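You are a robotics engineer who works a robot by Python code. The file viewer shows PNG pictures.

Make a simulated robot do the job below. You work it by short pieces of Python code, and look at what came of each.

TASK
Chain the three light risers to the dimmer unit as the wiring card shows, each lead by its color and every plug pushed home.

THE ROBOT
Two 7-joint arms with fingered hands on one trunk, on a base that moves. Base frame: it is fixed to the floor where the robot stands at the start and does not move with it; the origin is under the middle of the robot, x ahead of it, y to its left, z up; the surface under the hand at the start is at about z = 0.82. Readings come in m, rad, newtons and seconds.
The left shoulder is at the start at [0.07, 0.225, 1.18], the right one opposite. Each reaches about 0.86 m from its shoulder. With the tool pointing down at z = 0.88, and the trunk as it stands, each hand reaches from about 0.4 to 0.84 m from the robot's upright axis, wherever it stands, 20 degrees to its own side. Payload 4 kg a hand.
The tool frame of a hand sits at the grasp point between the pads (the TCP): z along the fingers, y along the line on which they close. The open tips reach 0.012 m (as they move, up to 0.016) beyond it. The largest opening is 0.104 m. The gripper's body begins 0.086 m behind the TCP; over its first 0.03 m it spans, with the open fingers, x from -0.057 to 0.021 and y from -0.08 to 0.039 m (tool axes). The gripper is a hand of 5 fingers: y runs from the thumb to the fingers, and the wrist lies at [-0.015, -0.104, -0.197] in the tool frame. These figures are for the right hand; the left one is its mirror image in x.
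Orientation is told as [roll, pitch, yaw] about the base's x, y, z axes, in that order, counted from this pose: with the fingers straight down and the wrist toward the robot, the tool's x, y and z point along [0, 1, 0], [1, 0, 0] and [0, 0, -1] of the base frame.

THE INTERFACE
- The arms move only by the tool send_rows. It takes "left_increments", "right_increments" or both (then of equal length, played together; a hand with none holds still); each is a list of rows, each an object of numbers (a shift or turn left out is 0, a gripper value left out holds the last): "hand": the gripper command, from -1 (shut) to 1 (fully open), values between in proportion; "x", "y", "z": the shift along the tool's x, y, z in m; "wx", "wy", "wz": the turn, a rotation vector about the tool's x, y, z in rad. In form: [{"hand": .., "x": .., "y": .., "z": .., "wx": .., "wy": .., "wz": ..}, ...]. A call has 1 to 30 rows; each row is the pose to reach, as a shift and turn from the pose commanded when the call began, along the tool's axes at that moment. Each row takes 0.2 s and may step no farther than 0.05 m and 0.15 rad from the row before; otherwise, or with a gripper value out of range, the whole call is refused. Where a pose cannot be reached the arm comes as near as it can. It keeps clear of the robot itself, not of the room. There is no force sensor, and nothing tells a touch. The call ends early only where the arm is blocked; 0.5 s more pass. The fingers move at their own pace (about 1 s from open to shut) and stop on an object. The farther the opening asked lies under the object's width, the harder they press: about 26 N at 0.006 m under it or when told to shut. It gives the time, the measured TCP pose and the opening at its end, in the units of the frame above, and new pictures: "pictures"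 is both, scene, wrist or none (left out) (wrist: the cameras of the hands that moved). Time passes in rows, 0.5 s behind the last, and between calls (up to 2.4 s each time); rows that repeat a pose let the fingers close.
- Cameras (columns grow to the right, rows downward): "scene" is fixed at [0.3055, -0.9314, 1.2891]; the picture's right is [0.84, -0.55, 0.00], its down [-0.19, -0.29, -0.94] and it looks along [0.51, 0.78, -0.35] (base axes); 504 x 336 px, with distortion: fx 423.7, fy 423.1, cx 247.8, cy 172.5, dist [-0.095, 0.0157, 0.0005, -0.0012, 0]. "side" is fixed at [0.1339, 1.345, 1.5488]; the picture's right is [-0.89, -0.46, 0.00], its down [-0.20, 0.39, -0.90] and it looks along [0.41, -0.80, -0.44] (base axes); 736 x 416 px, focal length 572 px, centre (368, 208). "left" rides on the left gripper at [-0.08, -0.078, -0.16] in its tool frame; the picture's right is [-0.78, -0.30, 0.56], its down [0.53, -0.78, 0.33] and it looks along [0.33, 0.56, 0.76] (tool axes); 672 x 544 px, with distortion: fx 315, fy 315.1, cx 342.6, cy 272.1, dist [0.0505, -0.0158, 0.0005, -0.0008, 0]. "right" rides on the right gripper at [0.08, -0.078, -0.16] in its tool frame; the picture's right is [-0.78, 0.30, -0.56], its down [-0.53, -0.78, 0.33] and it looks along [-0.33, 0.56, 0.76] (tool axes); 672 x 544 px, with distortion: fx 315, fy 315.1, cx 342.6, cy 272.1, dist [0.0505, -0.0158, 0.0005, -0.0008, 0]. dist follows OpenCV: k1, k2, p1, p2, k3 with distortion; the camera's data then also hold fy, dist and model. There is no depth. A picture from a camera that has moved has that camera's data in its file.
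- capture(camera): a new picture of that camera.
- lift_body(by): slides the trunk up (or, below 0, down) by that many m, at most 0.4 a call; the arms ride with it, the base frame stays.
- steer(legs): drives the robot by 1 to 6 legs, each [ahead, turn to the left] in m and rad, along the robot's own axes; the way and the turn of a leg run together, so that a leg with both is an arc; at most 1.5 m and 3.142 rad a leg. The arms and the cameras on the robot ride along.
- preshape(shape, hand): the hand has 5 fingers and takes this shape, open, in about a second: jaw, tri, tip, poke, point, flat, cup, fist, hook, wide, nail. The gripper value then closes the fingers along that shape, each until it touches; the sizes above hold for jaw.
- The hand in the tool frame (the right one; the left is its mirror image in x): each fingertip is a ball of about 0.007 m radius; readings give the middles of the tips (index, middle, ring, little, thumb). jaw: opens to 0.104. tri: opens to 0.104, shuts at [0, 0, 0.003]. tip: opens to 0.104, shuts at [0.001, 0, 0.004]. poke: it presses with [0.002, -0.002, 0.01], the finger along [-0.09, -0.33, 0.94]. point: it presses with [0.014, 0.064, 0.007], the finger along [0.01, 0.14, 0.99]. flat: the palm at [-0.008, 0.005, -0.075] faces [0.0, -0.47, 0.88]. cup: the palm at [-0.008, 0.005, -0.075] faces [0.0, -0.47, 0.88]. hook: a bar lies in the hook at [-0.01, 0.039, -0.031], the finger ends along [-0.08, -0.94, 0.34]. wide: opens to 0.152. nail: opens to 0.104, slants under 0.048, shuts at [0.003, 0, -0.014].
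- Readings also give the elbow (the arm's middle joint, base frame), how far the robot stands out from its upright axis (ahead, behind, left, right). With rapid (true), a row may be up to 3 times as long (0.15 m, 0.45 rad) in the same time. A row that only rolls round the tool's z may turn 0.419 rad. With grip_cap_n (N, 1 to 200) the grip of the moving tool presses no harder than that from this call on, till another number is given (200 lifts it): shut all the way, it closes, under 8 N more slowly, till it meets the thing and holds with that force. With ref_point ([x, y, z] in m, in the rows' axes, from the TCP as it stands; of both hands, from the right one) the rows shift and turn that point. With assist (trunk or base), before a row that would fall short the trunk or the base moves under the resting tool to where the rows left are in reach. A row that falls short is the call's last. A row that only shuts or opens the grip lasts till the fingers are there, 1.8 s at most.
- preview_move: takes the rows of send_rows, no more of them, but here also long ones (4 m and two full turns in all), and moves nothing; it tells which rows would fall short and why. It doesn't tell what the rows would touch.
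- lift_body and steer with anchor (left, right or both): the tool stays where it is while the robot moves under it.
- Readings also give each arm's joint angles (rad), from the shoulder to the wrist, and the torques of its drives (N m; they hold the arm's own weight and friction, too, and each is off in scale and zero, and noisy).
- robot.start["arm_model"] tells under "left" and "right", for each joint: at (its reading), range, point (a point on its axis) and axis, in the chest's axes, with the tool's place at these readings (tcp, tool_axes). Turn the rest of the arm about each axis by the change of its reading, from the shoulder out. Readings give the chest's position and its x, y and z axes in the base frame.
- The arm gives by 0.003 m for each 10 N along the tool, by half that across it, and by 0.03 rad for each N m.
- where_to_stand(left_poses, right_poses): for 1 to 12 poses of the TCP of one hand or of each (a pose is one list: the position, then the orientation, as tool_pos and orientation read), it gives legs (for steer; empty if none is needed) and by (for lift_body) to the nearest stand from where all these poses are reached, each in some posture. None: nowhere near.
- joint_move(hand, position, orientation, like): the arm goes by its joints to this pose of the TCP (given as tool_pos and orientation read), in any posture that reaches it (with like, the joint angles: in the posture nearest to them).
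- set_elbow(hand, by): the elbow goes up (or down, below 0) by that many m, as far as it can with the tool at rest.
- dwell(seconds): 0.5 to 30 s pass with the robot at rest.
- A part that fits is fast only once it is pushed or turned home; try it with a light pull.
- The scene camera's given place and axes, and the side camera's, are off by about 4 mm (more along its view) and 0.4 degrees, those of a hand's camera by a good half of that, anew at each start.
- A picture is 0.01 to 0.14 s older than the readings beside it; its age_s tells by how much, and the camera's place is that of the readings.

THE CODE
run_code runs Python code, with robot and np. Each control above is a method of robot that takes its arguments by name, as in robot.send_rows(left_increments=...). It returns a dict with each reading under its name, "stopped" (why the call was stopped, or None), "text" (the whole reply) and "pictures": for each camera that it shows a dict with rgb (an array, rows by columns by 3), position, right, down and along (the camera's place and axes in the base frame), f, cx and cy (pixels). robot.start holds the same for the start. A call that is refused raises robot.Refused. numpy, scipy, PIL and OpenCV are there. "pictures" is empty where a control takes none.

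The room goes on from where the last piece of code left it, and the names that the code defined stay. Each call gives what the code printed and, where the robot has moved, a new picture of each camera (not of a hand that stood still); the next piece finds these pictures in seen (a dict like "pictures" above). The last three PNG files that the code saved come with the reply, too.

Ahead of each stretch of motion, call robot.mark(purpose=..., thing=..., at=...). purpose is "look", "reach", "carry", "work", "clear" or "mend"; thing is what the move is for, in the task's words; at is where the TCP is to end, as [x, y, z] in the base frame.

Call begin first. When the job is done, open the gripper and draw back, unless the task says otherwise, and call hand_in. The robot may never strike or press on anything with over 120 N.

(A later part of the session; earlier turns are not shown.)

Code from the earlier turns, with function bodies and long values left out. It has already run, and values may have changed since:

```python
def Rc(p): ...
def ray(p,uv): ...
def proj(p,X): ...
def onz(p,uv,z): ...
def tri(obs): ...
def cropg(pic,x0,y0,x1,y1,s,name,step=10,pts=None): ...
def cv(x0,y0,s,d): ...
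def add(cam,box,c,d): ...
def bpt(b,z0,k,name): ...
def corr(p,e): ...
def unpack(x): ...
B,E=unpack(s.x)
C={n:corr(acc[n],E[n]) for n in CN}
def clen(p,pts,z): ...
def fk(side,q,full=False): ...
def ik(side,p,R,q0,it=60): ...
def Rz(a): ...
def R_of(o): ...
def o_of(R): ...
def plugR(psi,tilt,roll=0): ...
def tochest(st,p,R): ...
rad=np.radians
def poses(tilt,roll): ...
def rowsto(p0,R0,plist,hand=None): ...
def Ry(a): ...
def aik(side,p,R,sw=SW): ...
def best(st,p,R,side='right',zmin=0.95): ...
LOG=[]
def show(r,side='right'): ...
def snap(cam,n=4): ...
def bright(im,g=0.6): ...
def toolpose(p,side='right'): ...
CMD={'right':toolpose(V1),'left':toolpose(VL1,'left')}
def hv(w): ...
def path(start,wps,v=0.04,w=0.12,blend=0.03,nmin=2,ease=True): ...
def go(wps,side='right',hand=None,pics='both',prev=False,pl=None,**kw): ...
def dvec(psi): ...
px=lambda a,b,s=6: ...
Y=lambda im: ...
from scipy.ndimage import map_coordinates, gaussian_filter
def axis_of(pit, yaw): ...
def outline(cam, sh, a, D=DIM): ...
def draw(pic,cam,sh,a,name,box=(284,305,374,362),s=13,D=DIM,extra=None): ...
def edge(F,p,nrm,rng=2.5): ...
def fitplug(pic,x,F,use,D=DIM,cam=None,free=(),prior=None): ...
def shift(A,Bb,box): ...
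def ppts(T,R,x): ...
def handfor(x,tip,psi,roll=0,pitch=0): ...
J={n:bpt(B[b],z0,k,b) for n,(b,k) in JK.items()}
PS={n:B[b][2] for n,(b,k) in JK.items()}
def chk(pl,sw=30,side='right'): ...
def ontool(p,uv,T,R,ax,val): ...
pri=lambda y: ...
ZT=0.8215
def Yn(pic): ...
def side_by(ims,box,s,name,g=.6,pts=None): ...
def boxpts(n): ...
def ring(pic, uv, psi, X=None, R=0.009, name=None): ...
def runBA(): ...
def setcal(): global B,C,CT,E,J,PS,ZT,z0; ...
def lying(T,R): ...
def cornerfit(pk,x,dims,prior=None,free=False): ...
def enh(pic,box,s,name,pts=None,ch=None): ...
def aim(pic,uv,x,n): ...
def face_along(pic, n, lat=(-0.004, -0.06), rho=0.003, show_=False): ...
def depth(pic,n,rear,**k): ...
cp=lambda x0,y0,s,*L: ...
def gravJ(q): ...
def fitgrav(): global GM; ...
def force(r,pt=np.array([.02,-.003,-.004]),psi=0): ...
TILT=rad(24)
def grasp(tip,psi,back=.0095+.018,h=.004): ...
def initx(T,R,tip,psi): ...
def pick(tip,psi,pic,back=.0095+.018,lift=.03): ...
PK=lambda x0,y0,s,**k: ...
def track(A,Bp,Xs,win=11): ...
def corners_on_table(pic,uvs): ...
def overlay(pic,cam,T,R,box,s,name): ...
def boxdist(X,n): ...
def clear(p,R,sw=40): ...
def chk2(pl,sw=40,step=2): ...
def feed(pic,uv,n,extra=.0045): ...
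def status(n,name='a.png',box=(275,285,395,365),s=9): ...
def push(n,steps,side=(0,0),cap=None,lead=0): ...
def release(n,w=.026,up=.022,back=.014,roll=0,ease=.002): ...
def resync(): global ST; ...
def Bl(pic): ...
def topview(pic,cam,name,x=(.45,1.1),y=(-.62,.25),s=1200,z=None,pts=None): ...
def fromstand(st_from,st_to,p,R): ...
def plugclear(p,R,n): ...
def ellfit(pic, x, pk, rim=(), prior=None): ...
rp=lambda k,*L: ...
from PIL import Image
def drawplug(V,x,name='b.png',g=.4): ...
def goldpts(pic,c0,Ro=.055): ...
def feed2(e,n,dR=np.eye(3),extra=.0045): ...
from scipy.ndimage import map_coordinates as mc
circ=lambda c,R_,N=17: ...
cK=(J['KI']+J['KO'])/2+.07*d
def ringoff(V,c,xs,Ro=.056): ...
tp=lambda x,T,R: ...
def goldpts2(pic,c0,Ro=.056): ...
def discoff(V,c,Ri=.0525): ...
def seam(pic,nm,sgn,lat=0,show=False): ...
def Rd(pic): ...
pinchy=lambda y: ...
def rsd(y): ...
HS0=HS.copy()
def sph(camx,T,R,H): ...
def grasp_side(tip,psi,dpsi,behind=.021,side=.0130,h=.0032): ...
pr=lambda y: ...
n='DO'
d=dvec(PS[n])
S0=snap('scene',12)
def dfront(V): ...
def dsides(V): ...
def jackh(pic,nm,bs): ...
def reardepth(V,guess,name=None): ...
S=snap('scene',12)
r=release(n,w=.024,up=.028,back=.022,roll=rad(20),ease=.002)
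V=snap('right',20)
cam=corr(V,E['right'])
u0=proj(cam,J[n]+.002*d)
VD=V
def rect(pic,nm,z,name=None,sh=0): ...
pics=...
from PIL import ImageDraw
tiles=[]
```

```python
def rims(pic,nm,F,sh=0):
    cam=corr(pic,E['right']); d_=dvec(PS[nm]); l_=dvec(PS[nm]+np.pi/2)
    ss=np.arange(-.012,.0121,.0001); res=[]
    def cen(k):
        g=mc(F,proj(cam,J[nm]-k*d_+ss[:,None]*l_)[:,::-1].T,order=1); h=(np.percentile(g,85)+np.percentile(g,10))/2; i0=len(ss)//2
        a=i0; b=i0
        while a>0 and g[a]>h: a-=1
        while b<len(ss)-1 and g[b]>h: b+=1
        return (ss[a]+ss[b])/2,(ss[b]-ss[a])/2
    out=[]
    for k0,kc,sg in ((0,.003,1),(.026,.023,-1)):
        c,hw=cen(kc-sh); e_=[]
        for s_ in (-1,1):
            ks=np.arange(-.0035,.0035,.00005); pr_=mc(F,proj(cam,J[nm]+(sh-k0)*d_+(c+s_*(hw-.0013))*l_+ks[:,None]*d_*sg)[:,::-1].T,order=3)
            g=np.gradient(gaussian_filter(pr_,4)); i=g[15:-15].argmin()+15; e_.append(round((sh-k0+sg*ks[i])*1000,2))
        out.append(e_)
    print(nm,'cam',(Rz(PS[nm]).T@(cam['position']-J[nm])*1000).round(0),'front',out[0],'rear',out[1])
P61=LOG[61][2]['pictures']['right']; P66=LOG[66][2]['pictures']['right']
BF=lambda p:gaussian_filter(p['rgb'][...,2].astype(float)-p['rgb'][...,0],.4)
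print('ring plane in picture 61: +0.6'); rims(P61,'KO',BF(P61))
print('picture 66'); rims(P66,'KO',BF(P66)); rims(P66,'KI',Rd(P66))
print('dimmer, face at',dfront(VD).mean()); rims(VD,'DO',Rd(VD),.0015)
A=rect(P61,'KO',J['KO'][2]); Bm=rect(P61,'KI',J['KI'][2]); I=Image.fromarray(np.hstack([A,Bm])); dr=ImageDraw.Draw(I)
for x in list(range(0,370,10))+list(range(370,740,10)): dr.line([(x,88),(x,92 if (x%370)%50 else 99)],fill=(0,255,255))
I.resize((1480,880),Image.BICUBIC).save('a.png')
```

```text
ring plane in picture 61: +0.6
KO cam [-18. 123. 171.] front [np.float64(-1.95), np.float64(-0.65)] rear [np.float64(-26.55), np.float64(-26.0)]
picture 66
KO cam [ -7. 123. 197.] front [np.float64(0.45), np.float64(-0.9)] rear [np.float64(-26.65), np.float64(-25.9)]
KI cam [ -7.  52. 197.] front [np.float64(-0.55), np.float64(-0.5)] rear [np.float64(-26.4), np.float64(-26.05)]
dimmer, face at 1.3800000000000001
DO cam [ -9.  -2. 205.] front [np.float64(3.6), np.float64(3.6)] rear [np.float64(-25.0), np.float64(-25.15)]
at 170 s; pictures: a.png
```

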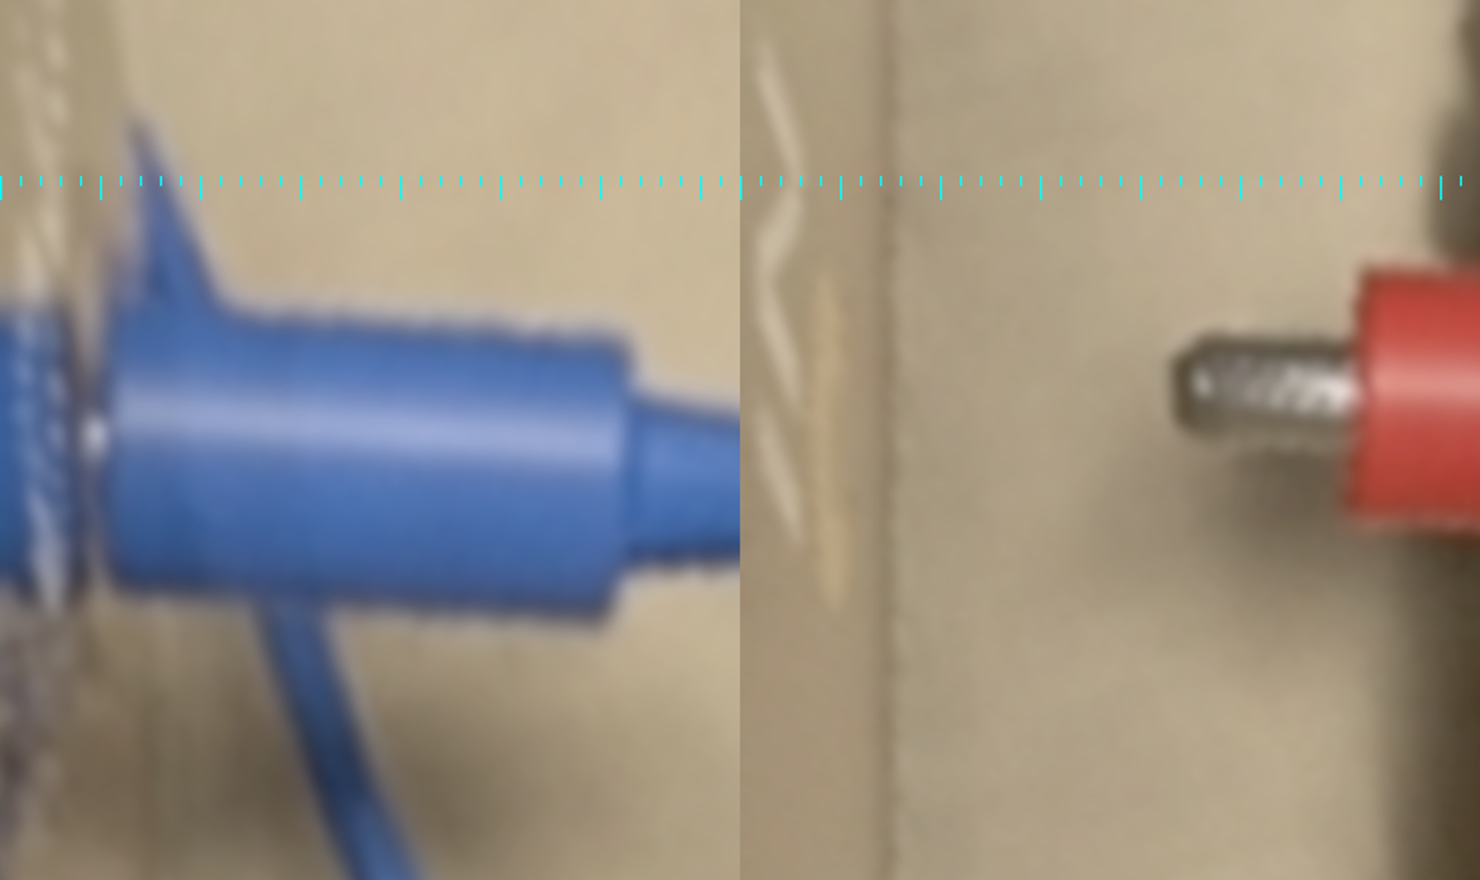

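```python
def rect2(pic,nm,z,a0=.005,a1=-.008,hw=.009,sh=0):
    cam=corr(pic,E['right']); d_=dvec(PS[nm]); l_=dvec(PS[nm]+np.pi/2)
    a=np.arange(a0,a1,-.00004); b=np.arange(-hw,hw,.00004); A,Bq=np.meshgrid(a,b)
    P=J[nm]+(A[...,None]+sh)*d_+Bq[...,None]*l_; P[...,2]=z; U=proj(cam,P.reshape(-1,3))
    im=np.stack([mc(pic['rgb'][...,c].astype(float),U[:,::-1].T,order=3).reshape(A.shape) for c in range(3)],-1).clip(0,255).astype(np.uint8)
    I=Image.fromarray(bright(im,.8)); dr=ImageDraw.Draw(I)
    for x in range(0,im.shape[1],25): dr.line([(x,0),(x,8 if x!=125 else 20)],fill=(0,255,255))
    dr.text((280,12),nm,fill=(255,255,255)); return np.array(I)[:450,:325]
z=J['KO'][2]
row1=[rect2(P66,'KI',z),rect2(P66,'KO',z),rect2(LOG[56][2]['pictures']['right'],'KO',z),rect2(P61,'KO',z)]
P42=LOG[42][2]['pictures']['right']
row2=[rect2(VD,'DO',z,sh=.0014),rect2(P42,'WI',z),rect2(P42,'WO',z),rect2(LOG[35][2]['pictures']['right'],'WO',z)]
Image.fromarray(np.vstack([np.hstack(row1),np.hstack(row2)])).save('a.png')
S=snap('scene',30); cropg(bright(S['rgb'],.7),270,205,345,260,16,'b.png',pts=proj(C['scene'],[J[k]-a*dvec(PS[k]) for k in ('KI','KO') for a in (0,.026,.036)]))
```

```text
at 170 s; pictures: a.png, b.png
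```

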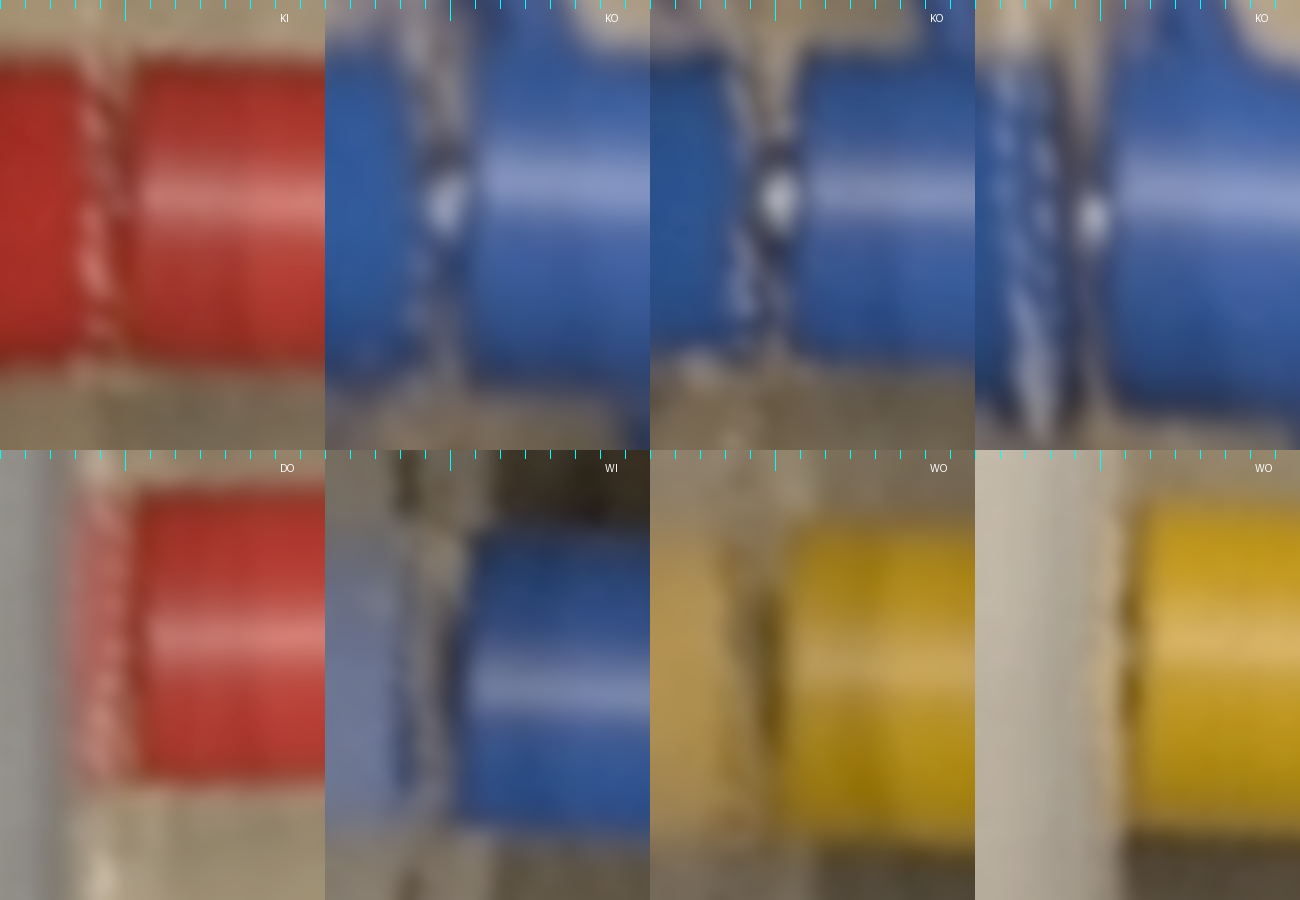

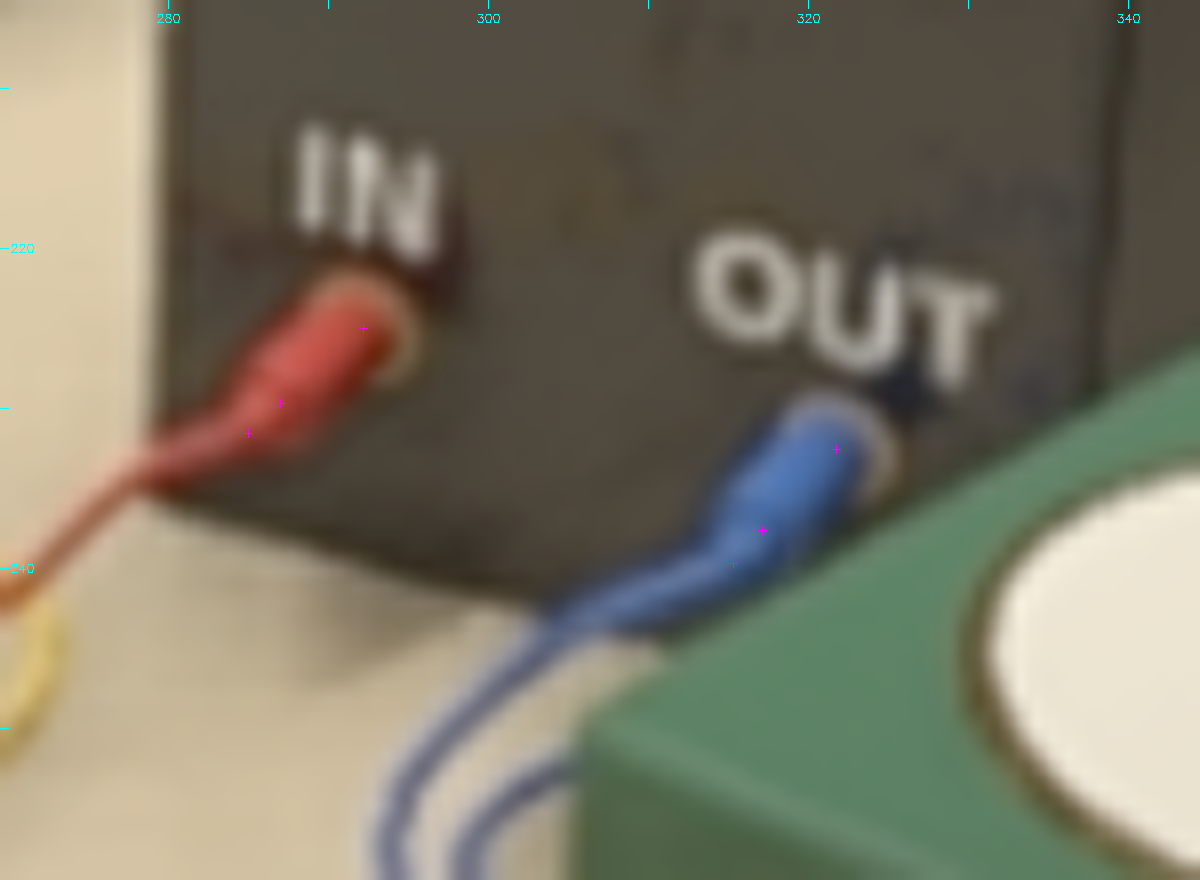

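```python
n='KO'; d=dvec(PS[n]); l=dvec(PS[n]+np.pi/2); PIN=np.array([.0028,-.0015,-.0122])
HS=HS0.copy(); HS[:3,1]+=[.007,.007,.005]; HS[2,2]=-.037; HS[2,3]=.010; HS[[5,8,11],1]-=.005; HS[14:16,1]-=[.004,.005]
for ro in (8,12,16):
    Rk=plugR(PS[n]-rad(2),rad(23),rad(ro)); pk_=J[n]-.0195*d+.0005*l+[0,0,.0003]-Rk@PIN
    print(ro,pk_.round(4),clear(pk_,Rk)[0],plugclear(pk_,Rk,'KI'))
ro=rad(13); Rk=plugR(PS[n]-rad(2),rad(23),ro); pk_=J[n]-.0195*d+.0005*l+[0,0,.0003]-Rk@PIN
uk=np.array([0,0,1.])*np.cos(ro)-l*np.sin(ro); hov=pk_+.026*uk-.011*d
wps=[(np.array([.768,-.10,.897]),plugR(rad(12),TILT,rad(19))),(np.array([.775,-.24,.903]),plugR(rad(20),TILT,rad(15))),(np.array([.822,-.335,.893]),Rk),(hov,Rk)]
pl=go(wps,prev=True,v=.042,w=.13,blend=.025); chk2(pl,step=1); print([plugclear(p,R,'KI')[0] for p,R in pl],[plugclear(p,R,'KO')[0] for p,R in pl])
```

```text
8 [ 0.8647 -0.351   0.8472] {'D': (200, 15), 'K': (11, 14), 'W': (138, 1), 'G': (26, 13), 'T': (30, 0)} (14, 15)
12 [ 0.8643 -0.3502  0.8472] {'D': (202, 15), 'K': (11, 14), 'W': (138, 1), 'G': (23, 13), 'T': (28, 0)} (17, 15)
16 [ 0.864  -0.3494  0.8473] {'D': (203, 15), 'K': (11, 14), 'W': (138, 1), 'G': (20, 13), 'T': (26, 1)} (20, 15)
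11 rows
every row is in reach
right fingertips at the last pose, as now bent (base frame): [[0.864, -0.383, 0.882], [0.836, -0.377, 0.913], [0.818, -0.382, 0.915], [0.807, -0.386, 0.917], [0.848, -0.348, 0.892]]
[ 0.78  -0.062  0.878] {'D': (33, 14)} (np.float64(0.12), array([ 0.28,  0.5 , -0.7 ,  1.98,  0.14, -1.89,  2.53]))
[ 0.773 -0.085  0.889] {} (np.float64(0.15), array([ 0.18,  0.55, -0.61,  2.08,  0.09, -1.86,  2.46]))
[ 0.769 -0.122  0.898] {} (np.float64(0.21), array([ 0.05,  0.58, -0.46,  2.15,  0.06, -1.8 ,  2.32]))
[ 0.771 -0.16   0.9  ] {} (np.float64(0.28), array([-0.07,  0.58, -0.28,  2.18,  0.06, -1.73,  2.16]))
[ 0.773 -0.199  0.901] {} (np.float64(0.33), array([-0.17,  0.56, -0.1 ,  2.18,  0.08, -1.65,  2.  ]))
[ 0.777 -0.237  0.902] {} (np.float64(0.35), array([-0.24,  0.54,  0.06,  2.17,  0.12, -1.57,  1.83]))
[ 0.791 -0.273  0.9  ] {'K': (44, 14)} (np.float64(0.42), array([-0.24,  0.53,  0.18,  2.1 ,  0.17, -1.51,  1.69]))
[ 0.808 -0.307  0.896] {'K': (42, 14)} (np.float64(0.51), array([-0.22,  0.53,  0.26,  2.  ,  0.22, -1.44,  1.57]))
[ 0.828 -0.338  0.889] {'K': (38, 14), 'G': (41, 2)} (np.float64(0.63), array([-0.18,  0.55,  0.3 ,  1.89,  0.26, -1.38,  1.47]))
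[ 0.847 -0.353  0.878] {'K': (27, 14), 'G': (22, 2)} (np.float64(0.68), array([-0.12,  0.57,  0.29,  1.78,  0.28, -1.33,  1.44]))
[ 0.857 -0.36   0.873] {'K': (22, 14), 'G': (14, 13)} (np.float64(0.71), array([-0.1 ,  0.58,  0.28,  1.72,  0.28, -1.3 ,  1.42]))
[ 0.857 -0.36   0.873] {'K': (22, 14), 'G': (14, 13)} (np.float64(0.71), array([-0.1 ,  0.58,  0.28,  1.72,  0.28, -1.3 ,  1.42]))
[164, 149, 122, 92, 68, 50, 38, 42, 41, 40, 40] [233, 217, 188, 155, 124, 96, 69, 43, 27, 18, 19]
at 170 s; pictures: scene, side
```

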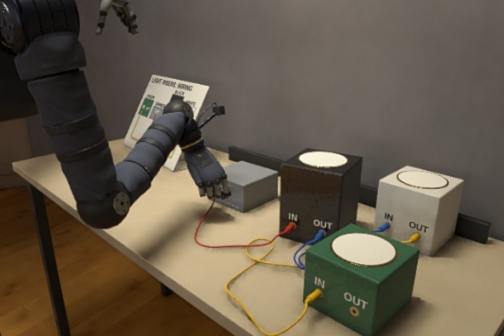

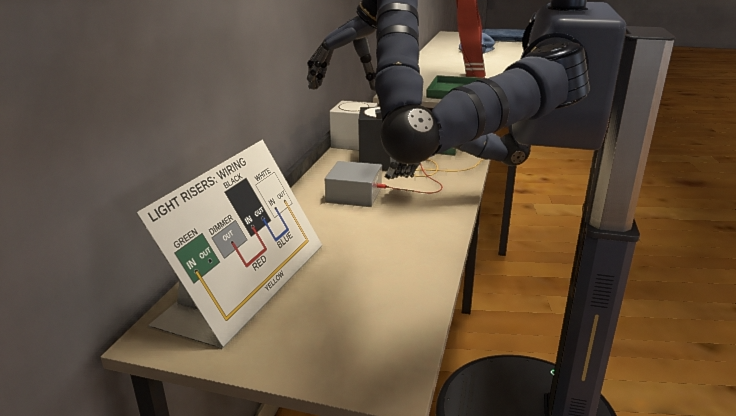

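```python
ro=rad(9); Rk=plugR(PS[n]-rad(2),rad(23),ro); pk_=J[n]-.0195*d+.0005*l+[0,0,.0003]-Rk@PIN
uk=np.array([0,0,1.])*np.cos(ro)-l*np.sin(ro); hov=pk_+.024*uk-.003*d
wps=[(np.array([.768,-.10,.897]),plugR(rad(12),TILT,rad(19))),(np.array([.775,-.24,.903]),plugR(rad(20),TILT,rad(13))),(np.array([.826,-.333,.893]),Rk),(hov,Rk)]
pl=path(CMD['right'],wps,v=.042,w=.13,blend=.025); chk2(pl[-4:],step=1)
robot.mark(purpose='mend',thing='grip the blue plug in black OUT to press it fully home',at=[float(v) for v in pk_])
r=go(None,pl=pl,hand=hv(.022),grip_cap_n=8)
V=snap('right',24); VK0=V; cam=corr(V,E['right']); u0=proj(cam,J[n]); print(u0,discoff(V,cK))
cropg(bright(V['rgb'],.6),int(u0[0])-22,int(u0[1])-25,int(u0[0])+48,int(u0[1])+33,17,'a.png',pts=proj(cam,[J[n]-k*d+s*.006*l for k in (0,.026) for s in (-1,1)]))
Image.fromarray(np.hstack([rect2(V,'KO',z),rect2(V,'KI',z)])).resize((1300,900),Image.BICUBIC).save('b.png')
rims(V,'KO',BF(V))
```

```text
[ 0.812 -0.307  0.896] {'K': (39, 14)} (np.float64(0.5), array([-0.22,  0.53,  0.22,  2.01,  0.14, -1.43,  1.59]))
[ 0.834 -0.336  0.888] {'K': (32, 14), 'G': (43, 2)} (np.float64(0.62), array([-0.17,  0.55,  0.26,  1.89,  0.17, -1.36,  1.5 ]))
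[ 0.854 -0.35   0.877] {'K': (20, 14), 'G': (28, 2)} (np.float64(0.7), array([-0.12,  0.56,  0.24,  1.79,  0.18, -1.3 ,  1.47]))
[ 0.863 -0.355  0.871] {'K': (14, 14), 'G': (21, 13)} (np.float64(0.73), array([-0.09,  0.57,  0.23,  1.73,  0.19, -1.28,  1.46]))
[ 0.863 -0.355  0.871] {'K': (14, 14), 'G': (21, 13)} (np.float64(0.73), array([-0.09,  0.57,  0.23,  1.73,  0.19, -1.28,  1.46]))
t 173.1 stopped None | pos [0.8646, -0.3575, 0.8727] ori [0.403, 0.159, -1.158] w 0.0212
  q [-0.122, 0.721, 0.115, 1.74, 0.269, -1.246, 1.632] tau [4.95, 7.81, 3.48, 4.18, -0.41, 0.37, -0.01] elbow [0.4475, -0.3902, 1.0538]
  tips [[0.0033, 0.0182, -0.0128], [-0.0094, -0.0038, -0.0469], [-0.0256, -0.0068, -0.055], [-0.0355, -0.0075, -0.0616], [0.002, -0.0189, -0.0151]] chest [0.2889, 0.0298, 1.3005]
  cam-TCP [ 0.8648 -0.3574  0.8731] minus cmd (mm) [ 1.3343 -1.9676  2.1515] rot(mrad) [ 1.6674  2.4927 -2.422 ]
[302.0378 336.3388] (44, array([0.82, 0.19, 2.12]), np.float64(0.04))
KO cam [ -6.  41. 201.] front [np.float64(-1.0), np.float64(-0.85)] rear [np.float64(-26.5), np.float64(-24.45)]
at 173 s; pictures: scene, right, side, a.png, b.png
```

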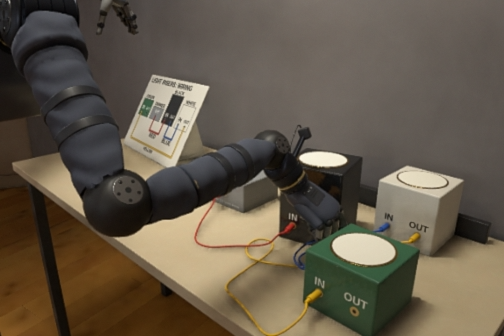

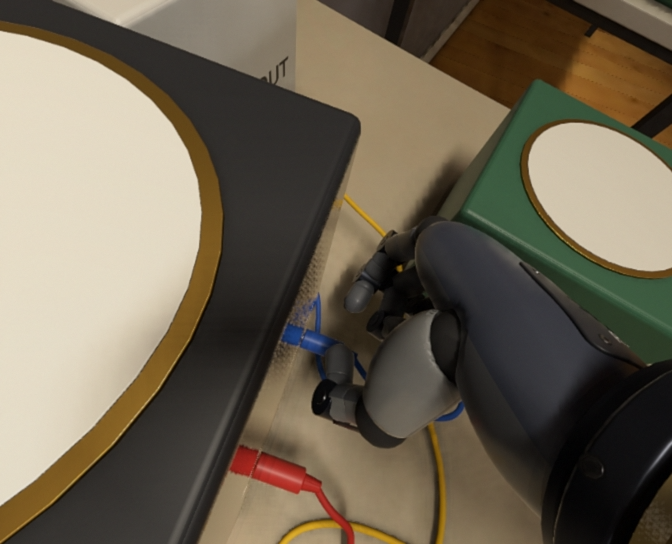

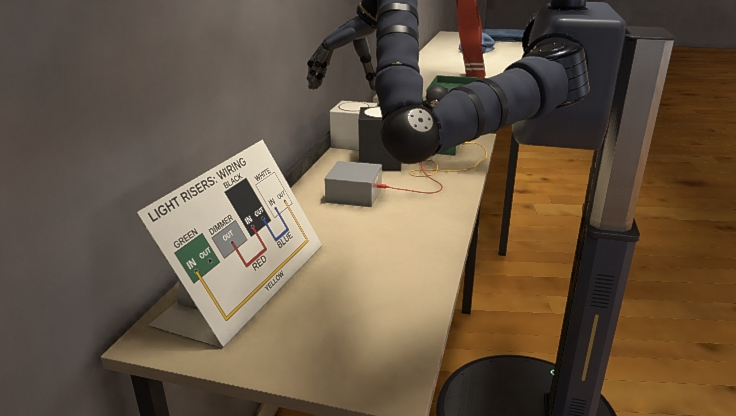

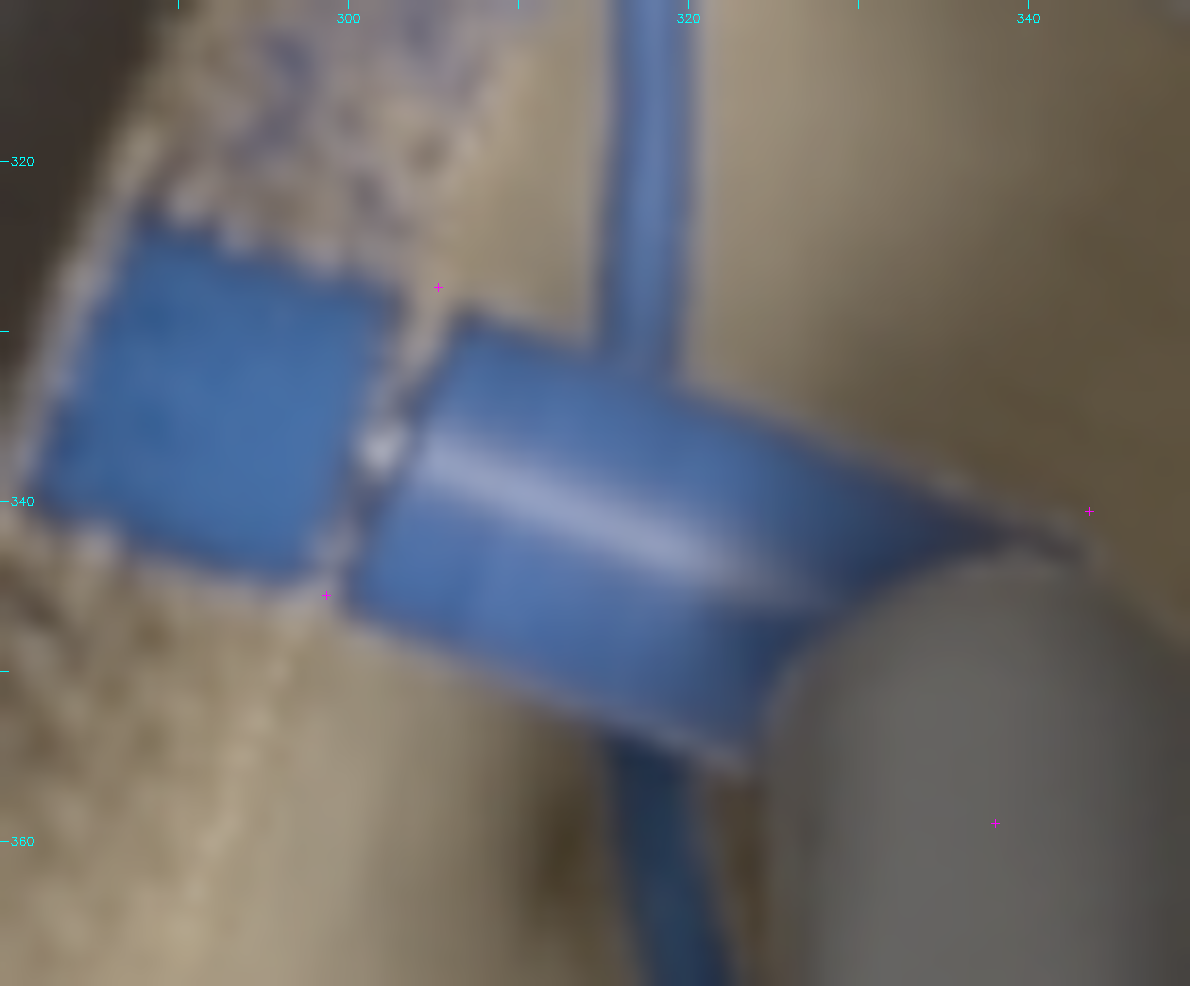

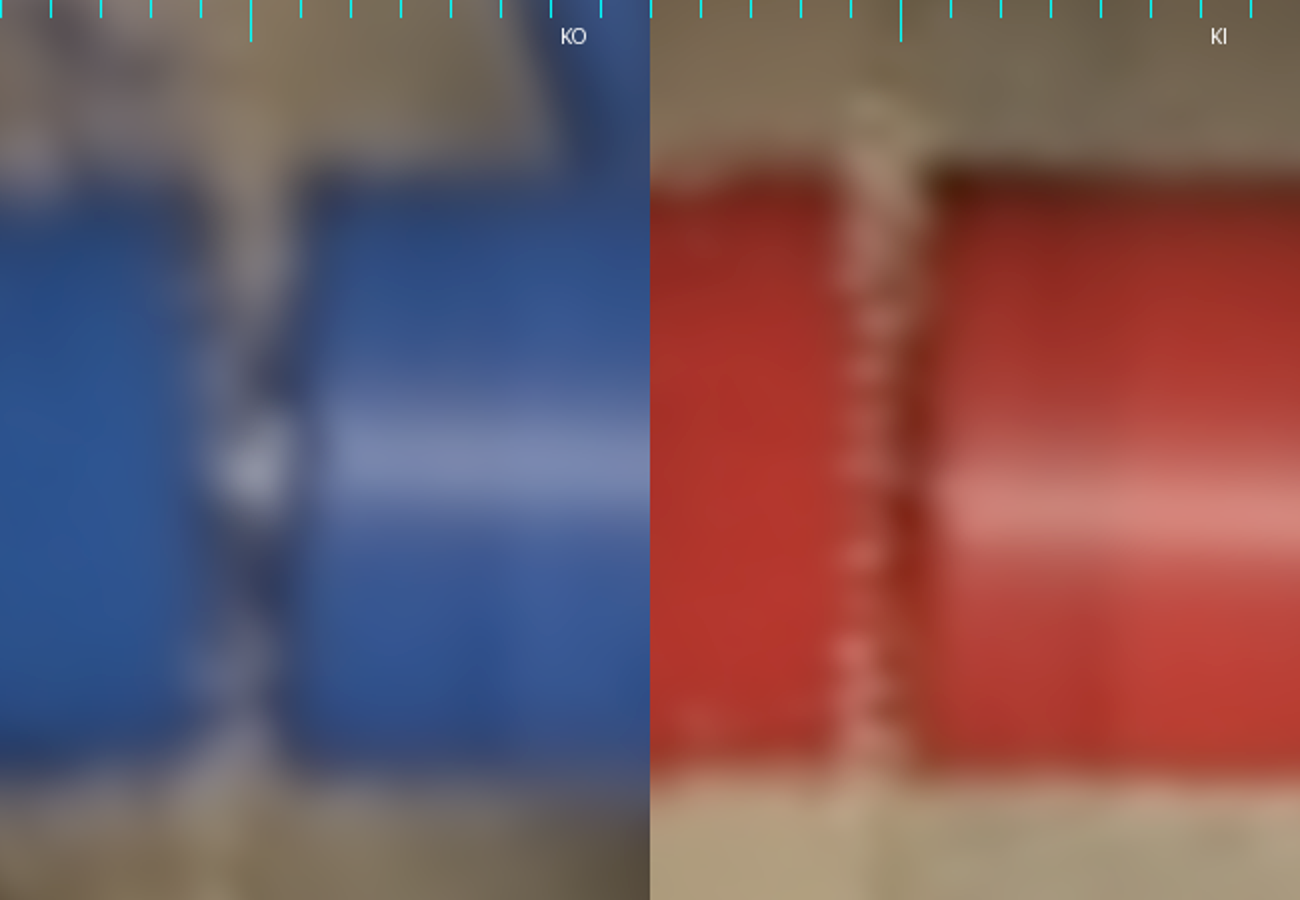

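```python
T,R=toolpose(V); off=T-CMD['right'][0]; off[2]=.0012; off[:2]*=.8
g=pk_-off+.0008*l; p0=CMD['right'][0]; print(g-p0)
pl=[(g+(p0-g)*k*np.array([0.6 if k<.9 else 1,0.6 if k<.9 else 1,1])+k*0.0*uk,Rk) for k in (.7,.38,.12,0)]
r=go(None,pl=pl+[(g,Rk)],hand=[None]*4+[-1],grip_cap_n=8); print(force(r,psi=PS[n]))
V=snap('right',10); print(discoff(V,cK)); cropg(bright(V['rgb'],.5),300,295,390,360,13,'a.png'); VK1=V
```

```text
[-0.0003  0.007  -0.0249]
t 175.3 stopped None | pos [0.8629, -0.3508, 0.8458] ori [0.402, 0.159, -1.158] w 0.0088
  q [-0.115, 0.689, 0.068, 1.688, 0.223, -1.192, 1.658] tau [5.7, 7.47, 3.01, 4.31, -0.31, 0.47, -0.04] elbow [0.4483, -0.3828, 1.0492]
  tips [[0.0043, 0.0087, -0.0149], [-0.009, -0.0036, -0.0492], [-0.0253, -0.0074, -0.0571], [-0.0366, -0.0075, -0.0645], [0.004, -0.0128, -0.0162]] chest [0.2893, 0.0288, 1.3001]
  cam-TCP [ 0.864  -0.3492  0.8465] minus cmd (mm) [ 0.8843 -0.7255  0.5231] rot(mrad) [ 2.8832 -0.3561 -3.1187]
(array([ 0.8,  0.4, -0.1]), array([ 0.38, -0.19,  0.01, -0.04, -0.01, -0.03, -0.02]))
(21, array([0.44, 0.55, 2.99]), np.float64(0.03))
at 175 s; pictures: scene, right, side, a.png
```

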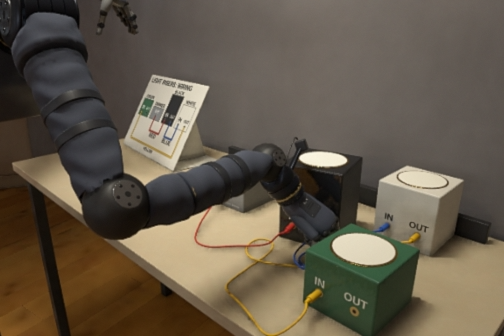

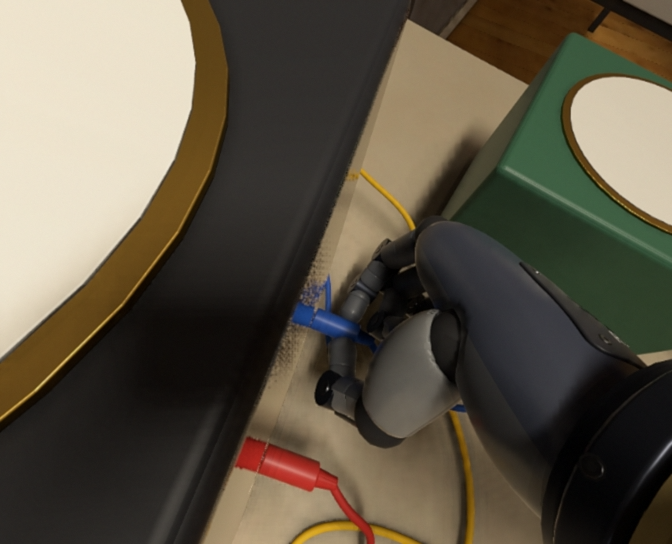

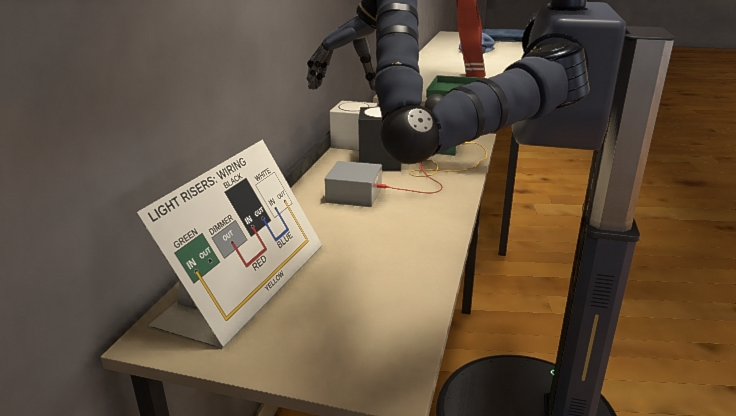

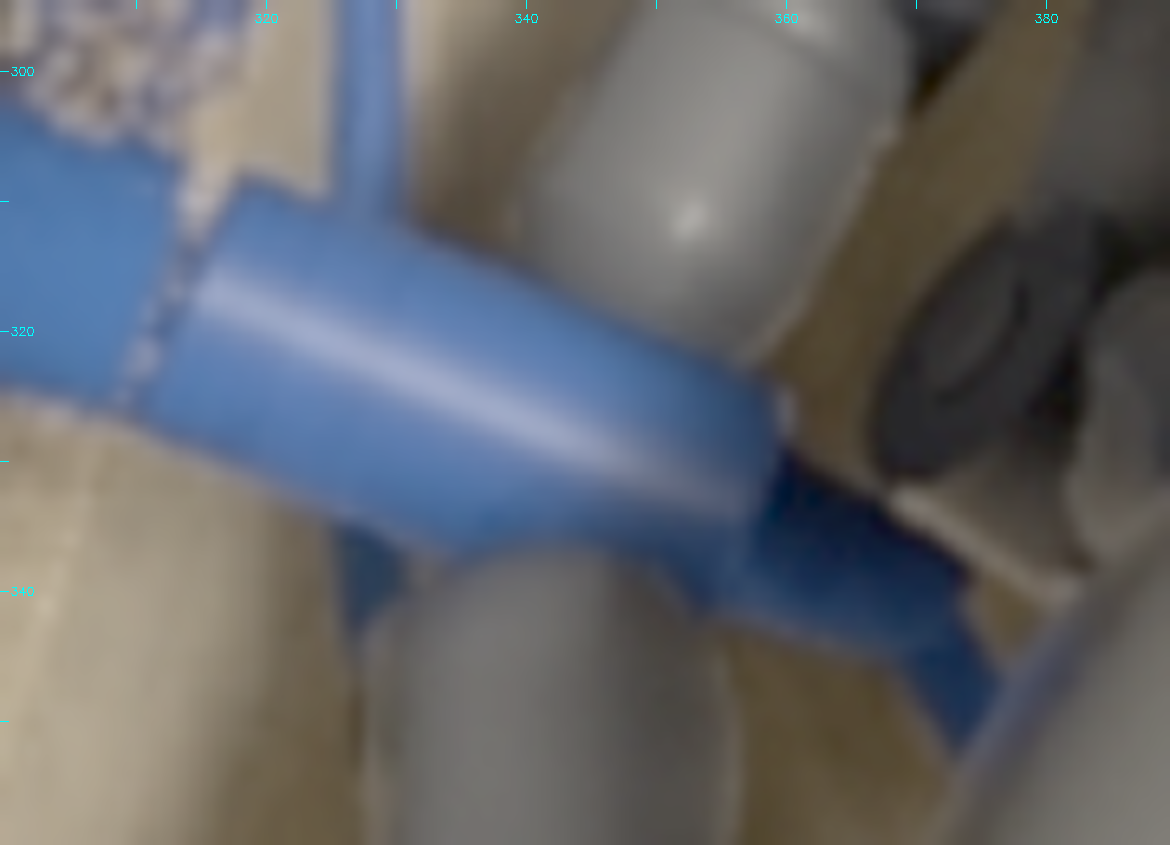

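```python
S0=snap('scene',12)
r=push(n,(.002,.005,.008,.0098),cap=200,side=(.0005,0)); V=snap('right',16); print(discoff(V,cK)); cropg(bright(V['rgb'],.5),300,295,390,360,13,'a.png'); VK2=V
S=snap('scene',12); print(shift(S0,S,(335,148,365,215)))
```

```text
t 176.4 stopped None | pos [0.8674, -0.3501, 0.8442] ori [0.399, 0.161, -1.165] w 0.0051
  q [-0.087, 0.684, 0.058, 1.669, 0.218, -1.201, 1.653] tau [10.88, 6.79, 3.04, 6.37, 0.08, 2.68, 0.31] elbow [0.4495, -0.3787, 1.0461]
  tips [[0.0042, 0.0087, -0.0136], [-0.0073, -0.0024, -0.0581], [-0.0243, -0.0066, -0.0647], [-0.0368, -0.0066, -0.0699], [0.0002, -0.0118, -0.016]] chest [0.2873, 0.0295, 1.3001]
  cam-TCP [ 0.867  -0.3506  0.8453] minus cmd (mm) [-4.7202 -6.8347 -0.656 ] rot(mrad) [-0.5235  4.8559 -9.4478]
force (array([13.6, -1.1, -1.8]), array([ 0.37, -0.15,  0.15, -0.12,  0.06, -0.05,  0.04]))
(22, array([ 0.74, -0.61,  1.25]), np.float64(0.02))
[ 0.0015 -0.0031]
at 176 s; pictures: scene, right, side, a.png
```

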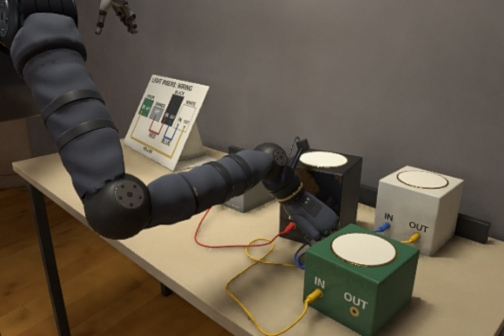

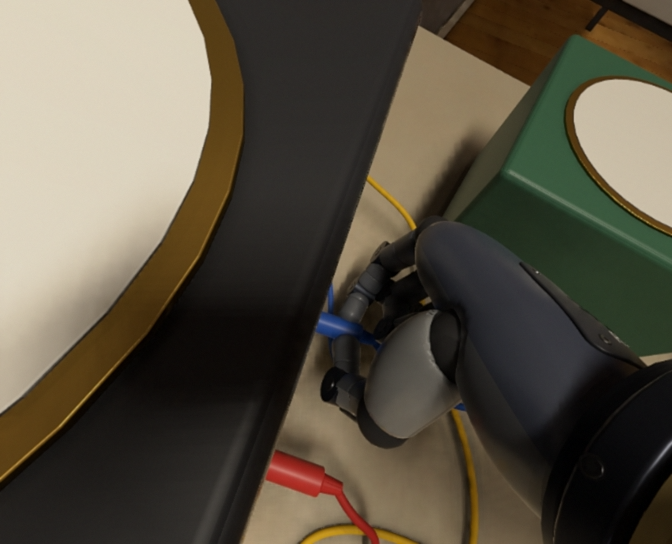

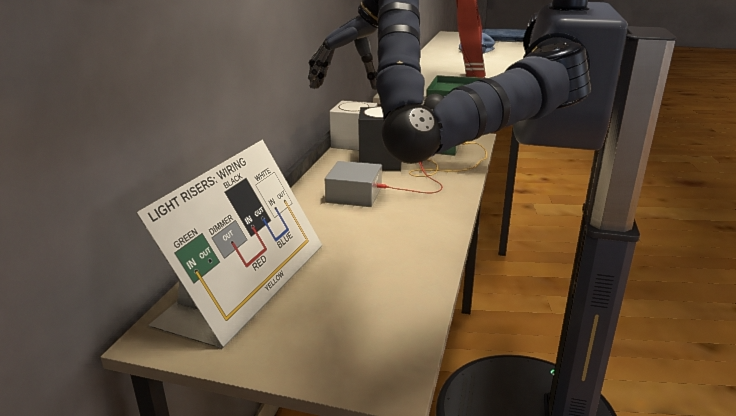

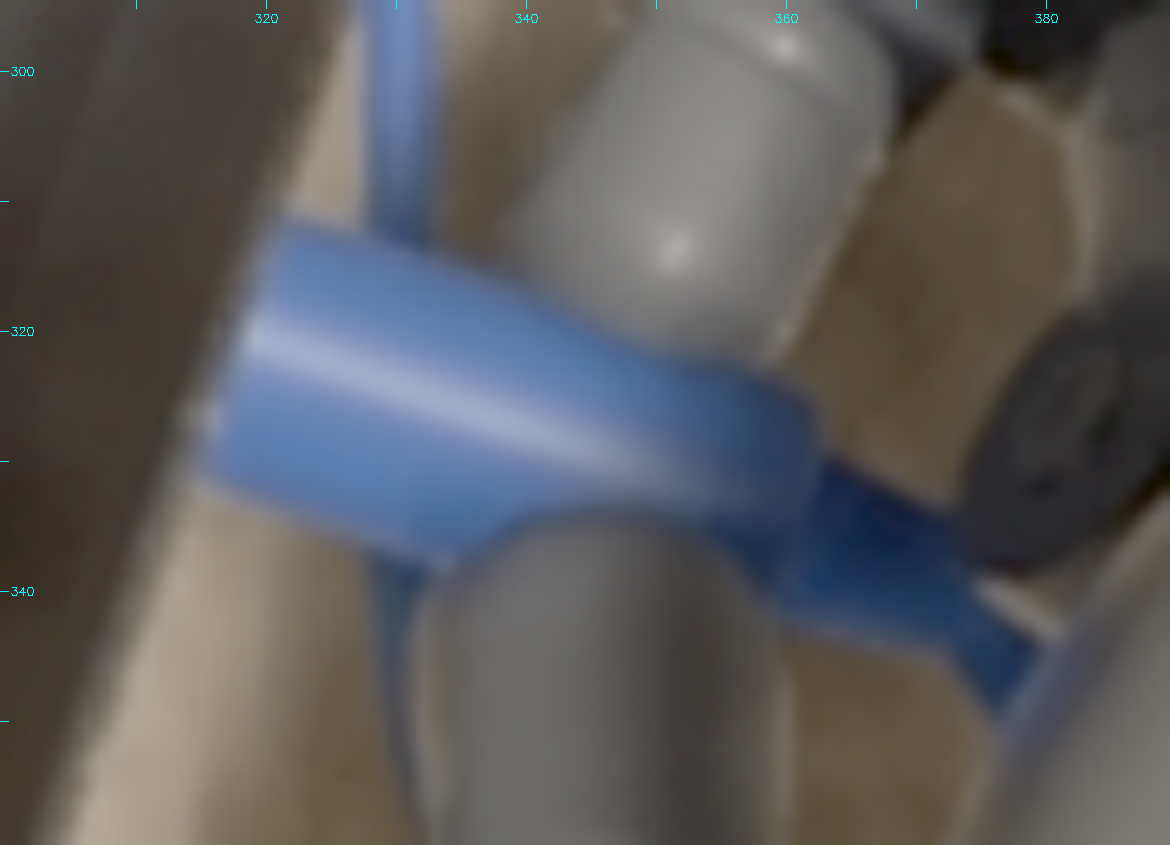

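```python
p,R=CMD['right']; p1=p-.0088*d-.0005*l
robot.mark(purpose='clear',thing='blue plug in black OUT',at=[float(v) for v in p1+.026*uk-.006*d])
pl=[(p-.003*d,R),(p-.0065*d,R),(p1,R),(p1,R),(p1,R),(p1+.008*uk-.0006*d,R),(p1+.019*uk-.003*d,R),(p1+.026*uk-.005*d,R)]
r=go(None,pl=pl,hand=[None]*3+[hv(.022)]*5); print(force(r,psi=PS[n]))
V=snap('right',24); VK3=V
Image.fromarray(np.hstack([rect2(VK0,'KO',z),rect2(V,'KO',z),rect2(V,'KI',z)])).resize((1462,675),Image.BICUBIC).save('b.png')
rims(V,'KO',BF(V)); rims(V,'KI',Rd(V)); rims(VK0,'KI',Rd(VK0)); seam(V,'KO',1); seam(VK0,'KO',1)
```

```text
t 179.3 stopped None | pos [0.8632, -0.3554, 0.872] ori [0.401, 0.16, -1.155] w 0.0225
  q [-0.127, 0.719, 0.112, 1.744, 0.267, -1.244, 1.634] tau [5.47, 8.36, 3.45, 3.91, -0.29, 0.31, -0.08] elbow [0.4447, -0.3894, 1.0515]
  tips [[0.0028, 0.0187, -0.0139], [-0.0076, -0.004, -0.0472], [-0.0246, -0.0075, -0.0562], [-0.0368, -0.0086, -0.0623], [0.0025, -0.0186, -0.0144]] chest [0.2891, 0.0308, 1.3016]
  cam-TCP [ 0.8631 -0.3552  0.8704] minus cmd (mm) [ 1.7975 -1.3436 -1.2316] rot(mrad) [ 2.0938  1.0598 -0.1258]
(array([-0.5,  0.5,  0.5]), array([ 0.54,  0.23,  0.16, -0.27,  0.07, -0.02, -0.04]))
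KO cam [ -7.  44. 199.] front [np.float64(-0.2), np.float64(0.0)] rear [np.float64(-26.15), np.float64(-23.25)]
KI cam [ -7. -27. 199.] front [np.float64(-0.25), np.float64(-0.05)] rear [np.float64(-26.15), np.float64(-25.8)]
KI cam [ -6. -29. 201.] front [np.float64(-0.7), np.float64(-0.45)] rear [np.float64(-26.65), np.float64(-26.3)]
KO cam [ -7.  44. 199.] c -2.5 [(np.float64(3.57), -1, -32, -15, -36), (np.float64(0.23), 94, 73, 78, -36)] gap 0.95
KO cam [ -6.  41. 201.] c 0.5 [(np.float64(1.72), 64, -5, 71, -37), (np.float64(0.99), 88, 28, 86, -41)] gap 0.68
at 179 s; pictures: scene, right, side, b.png
```

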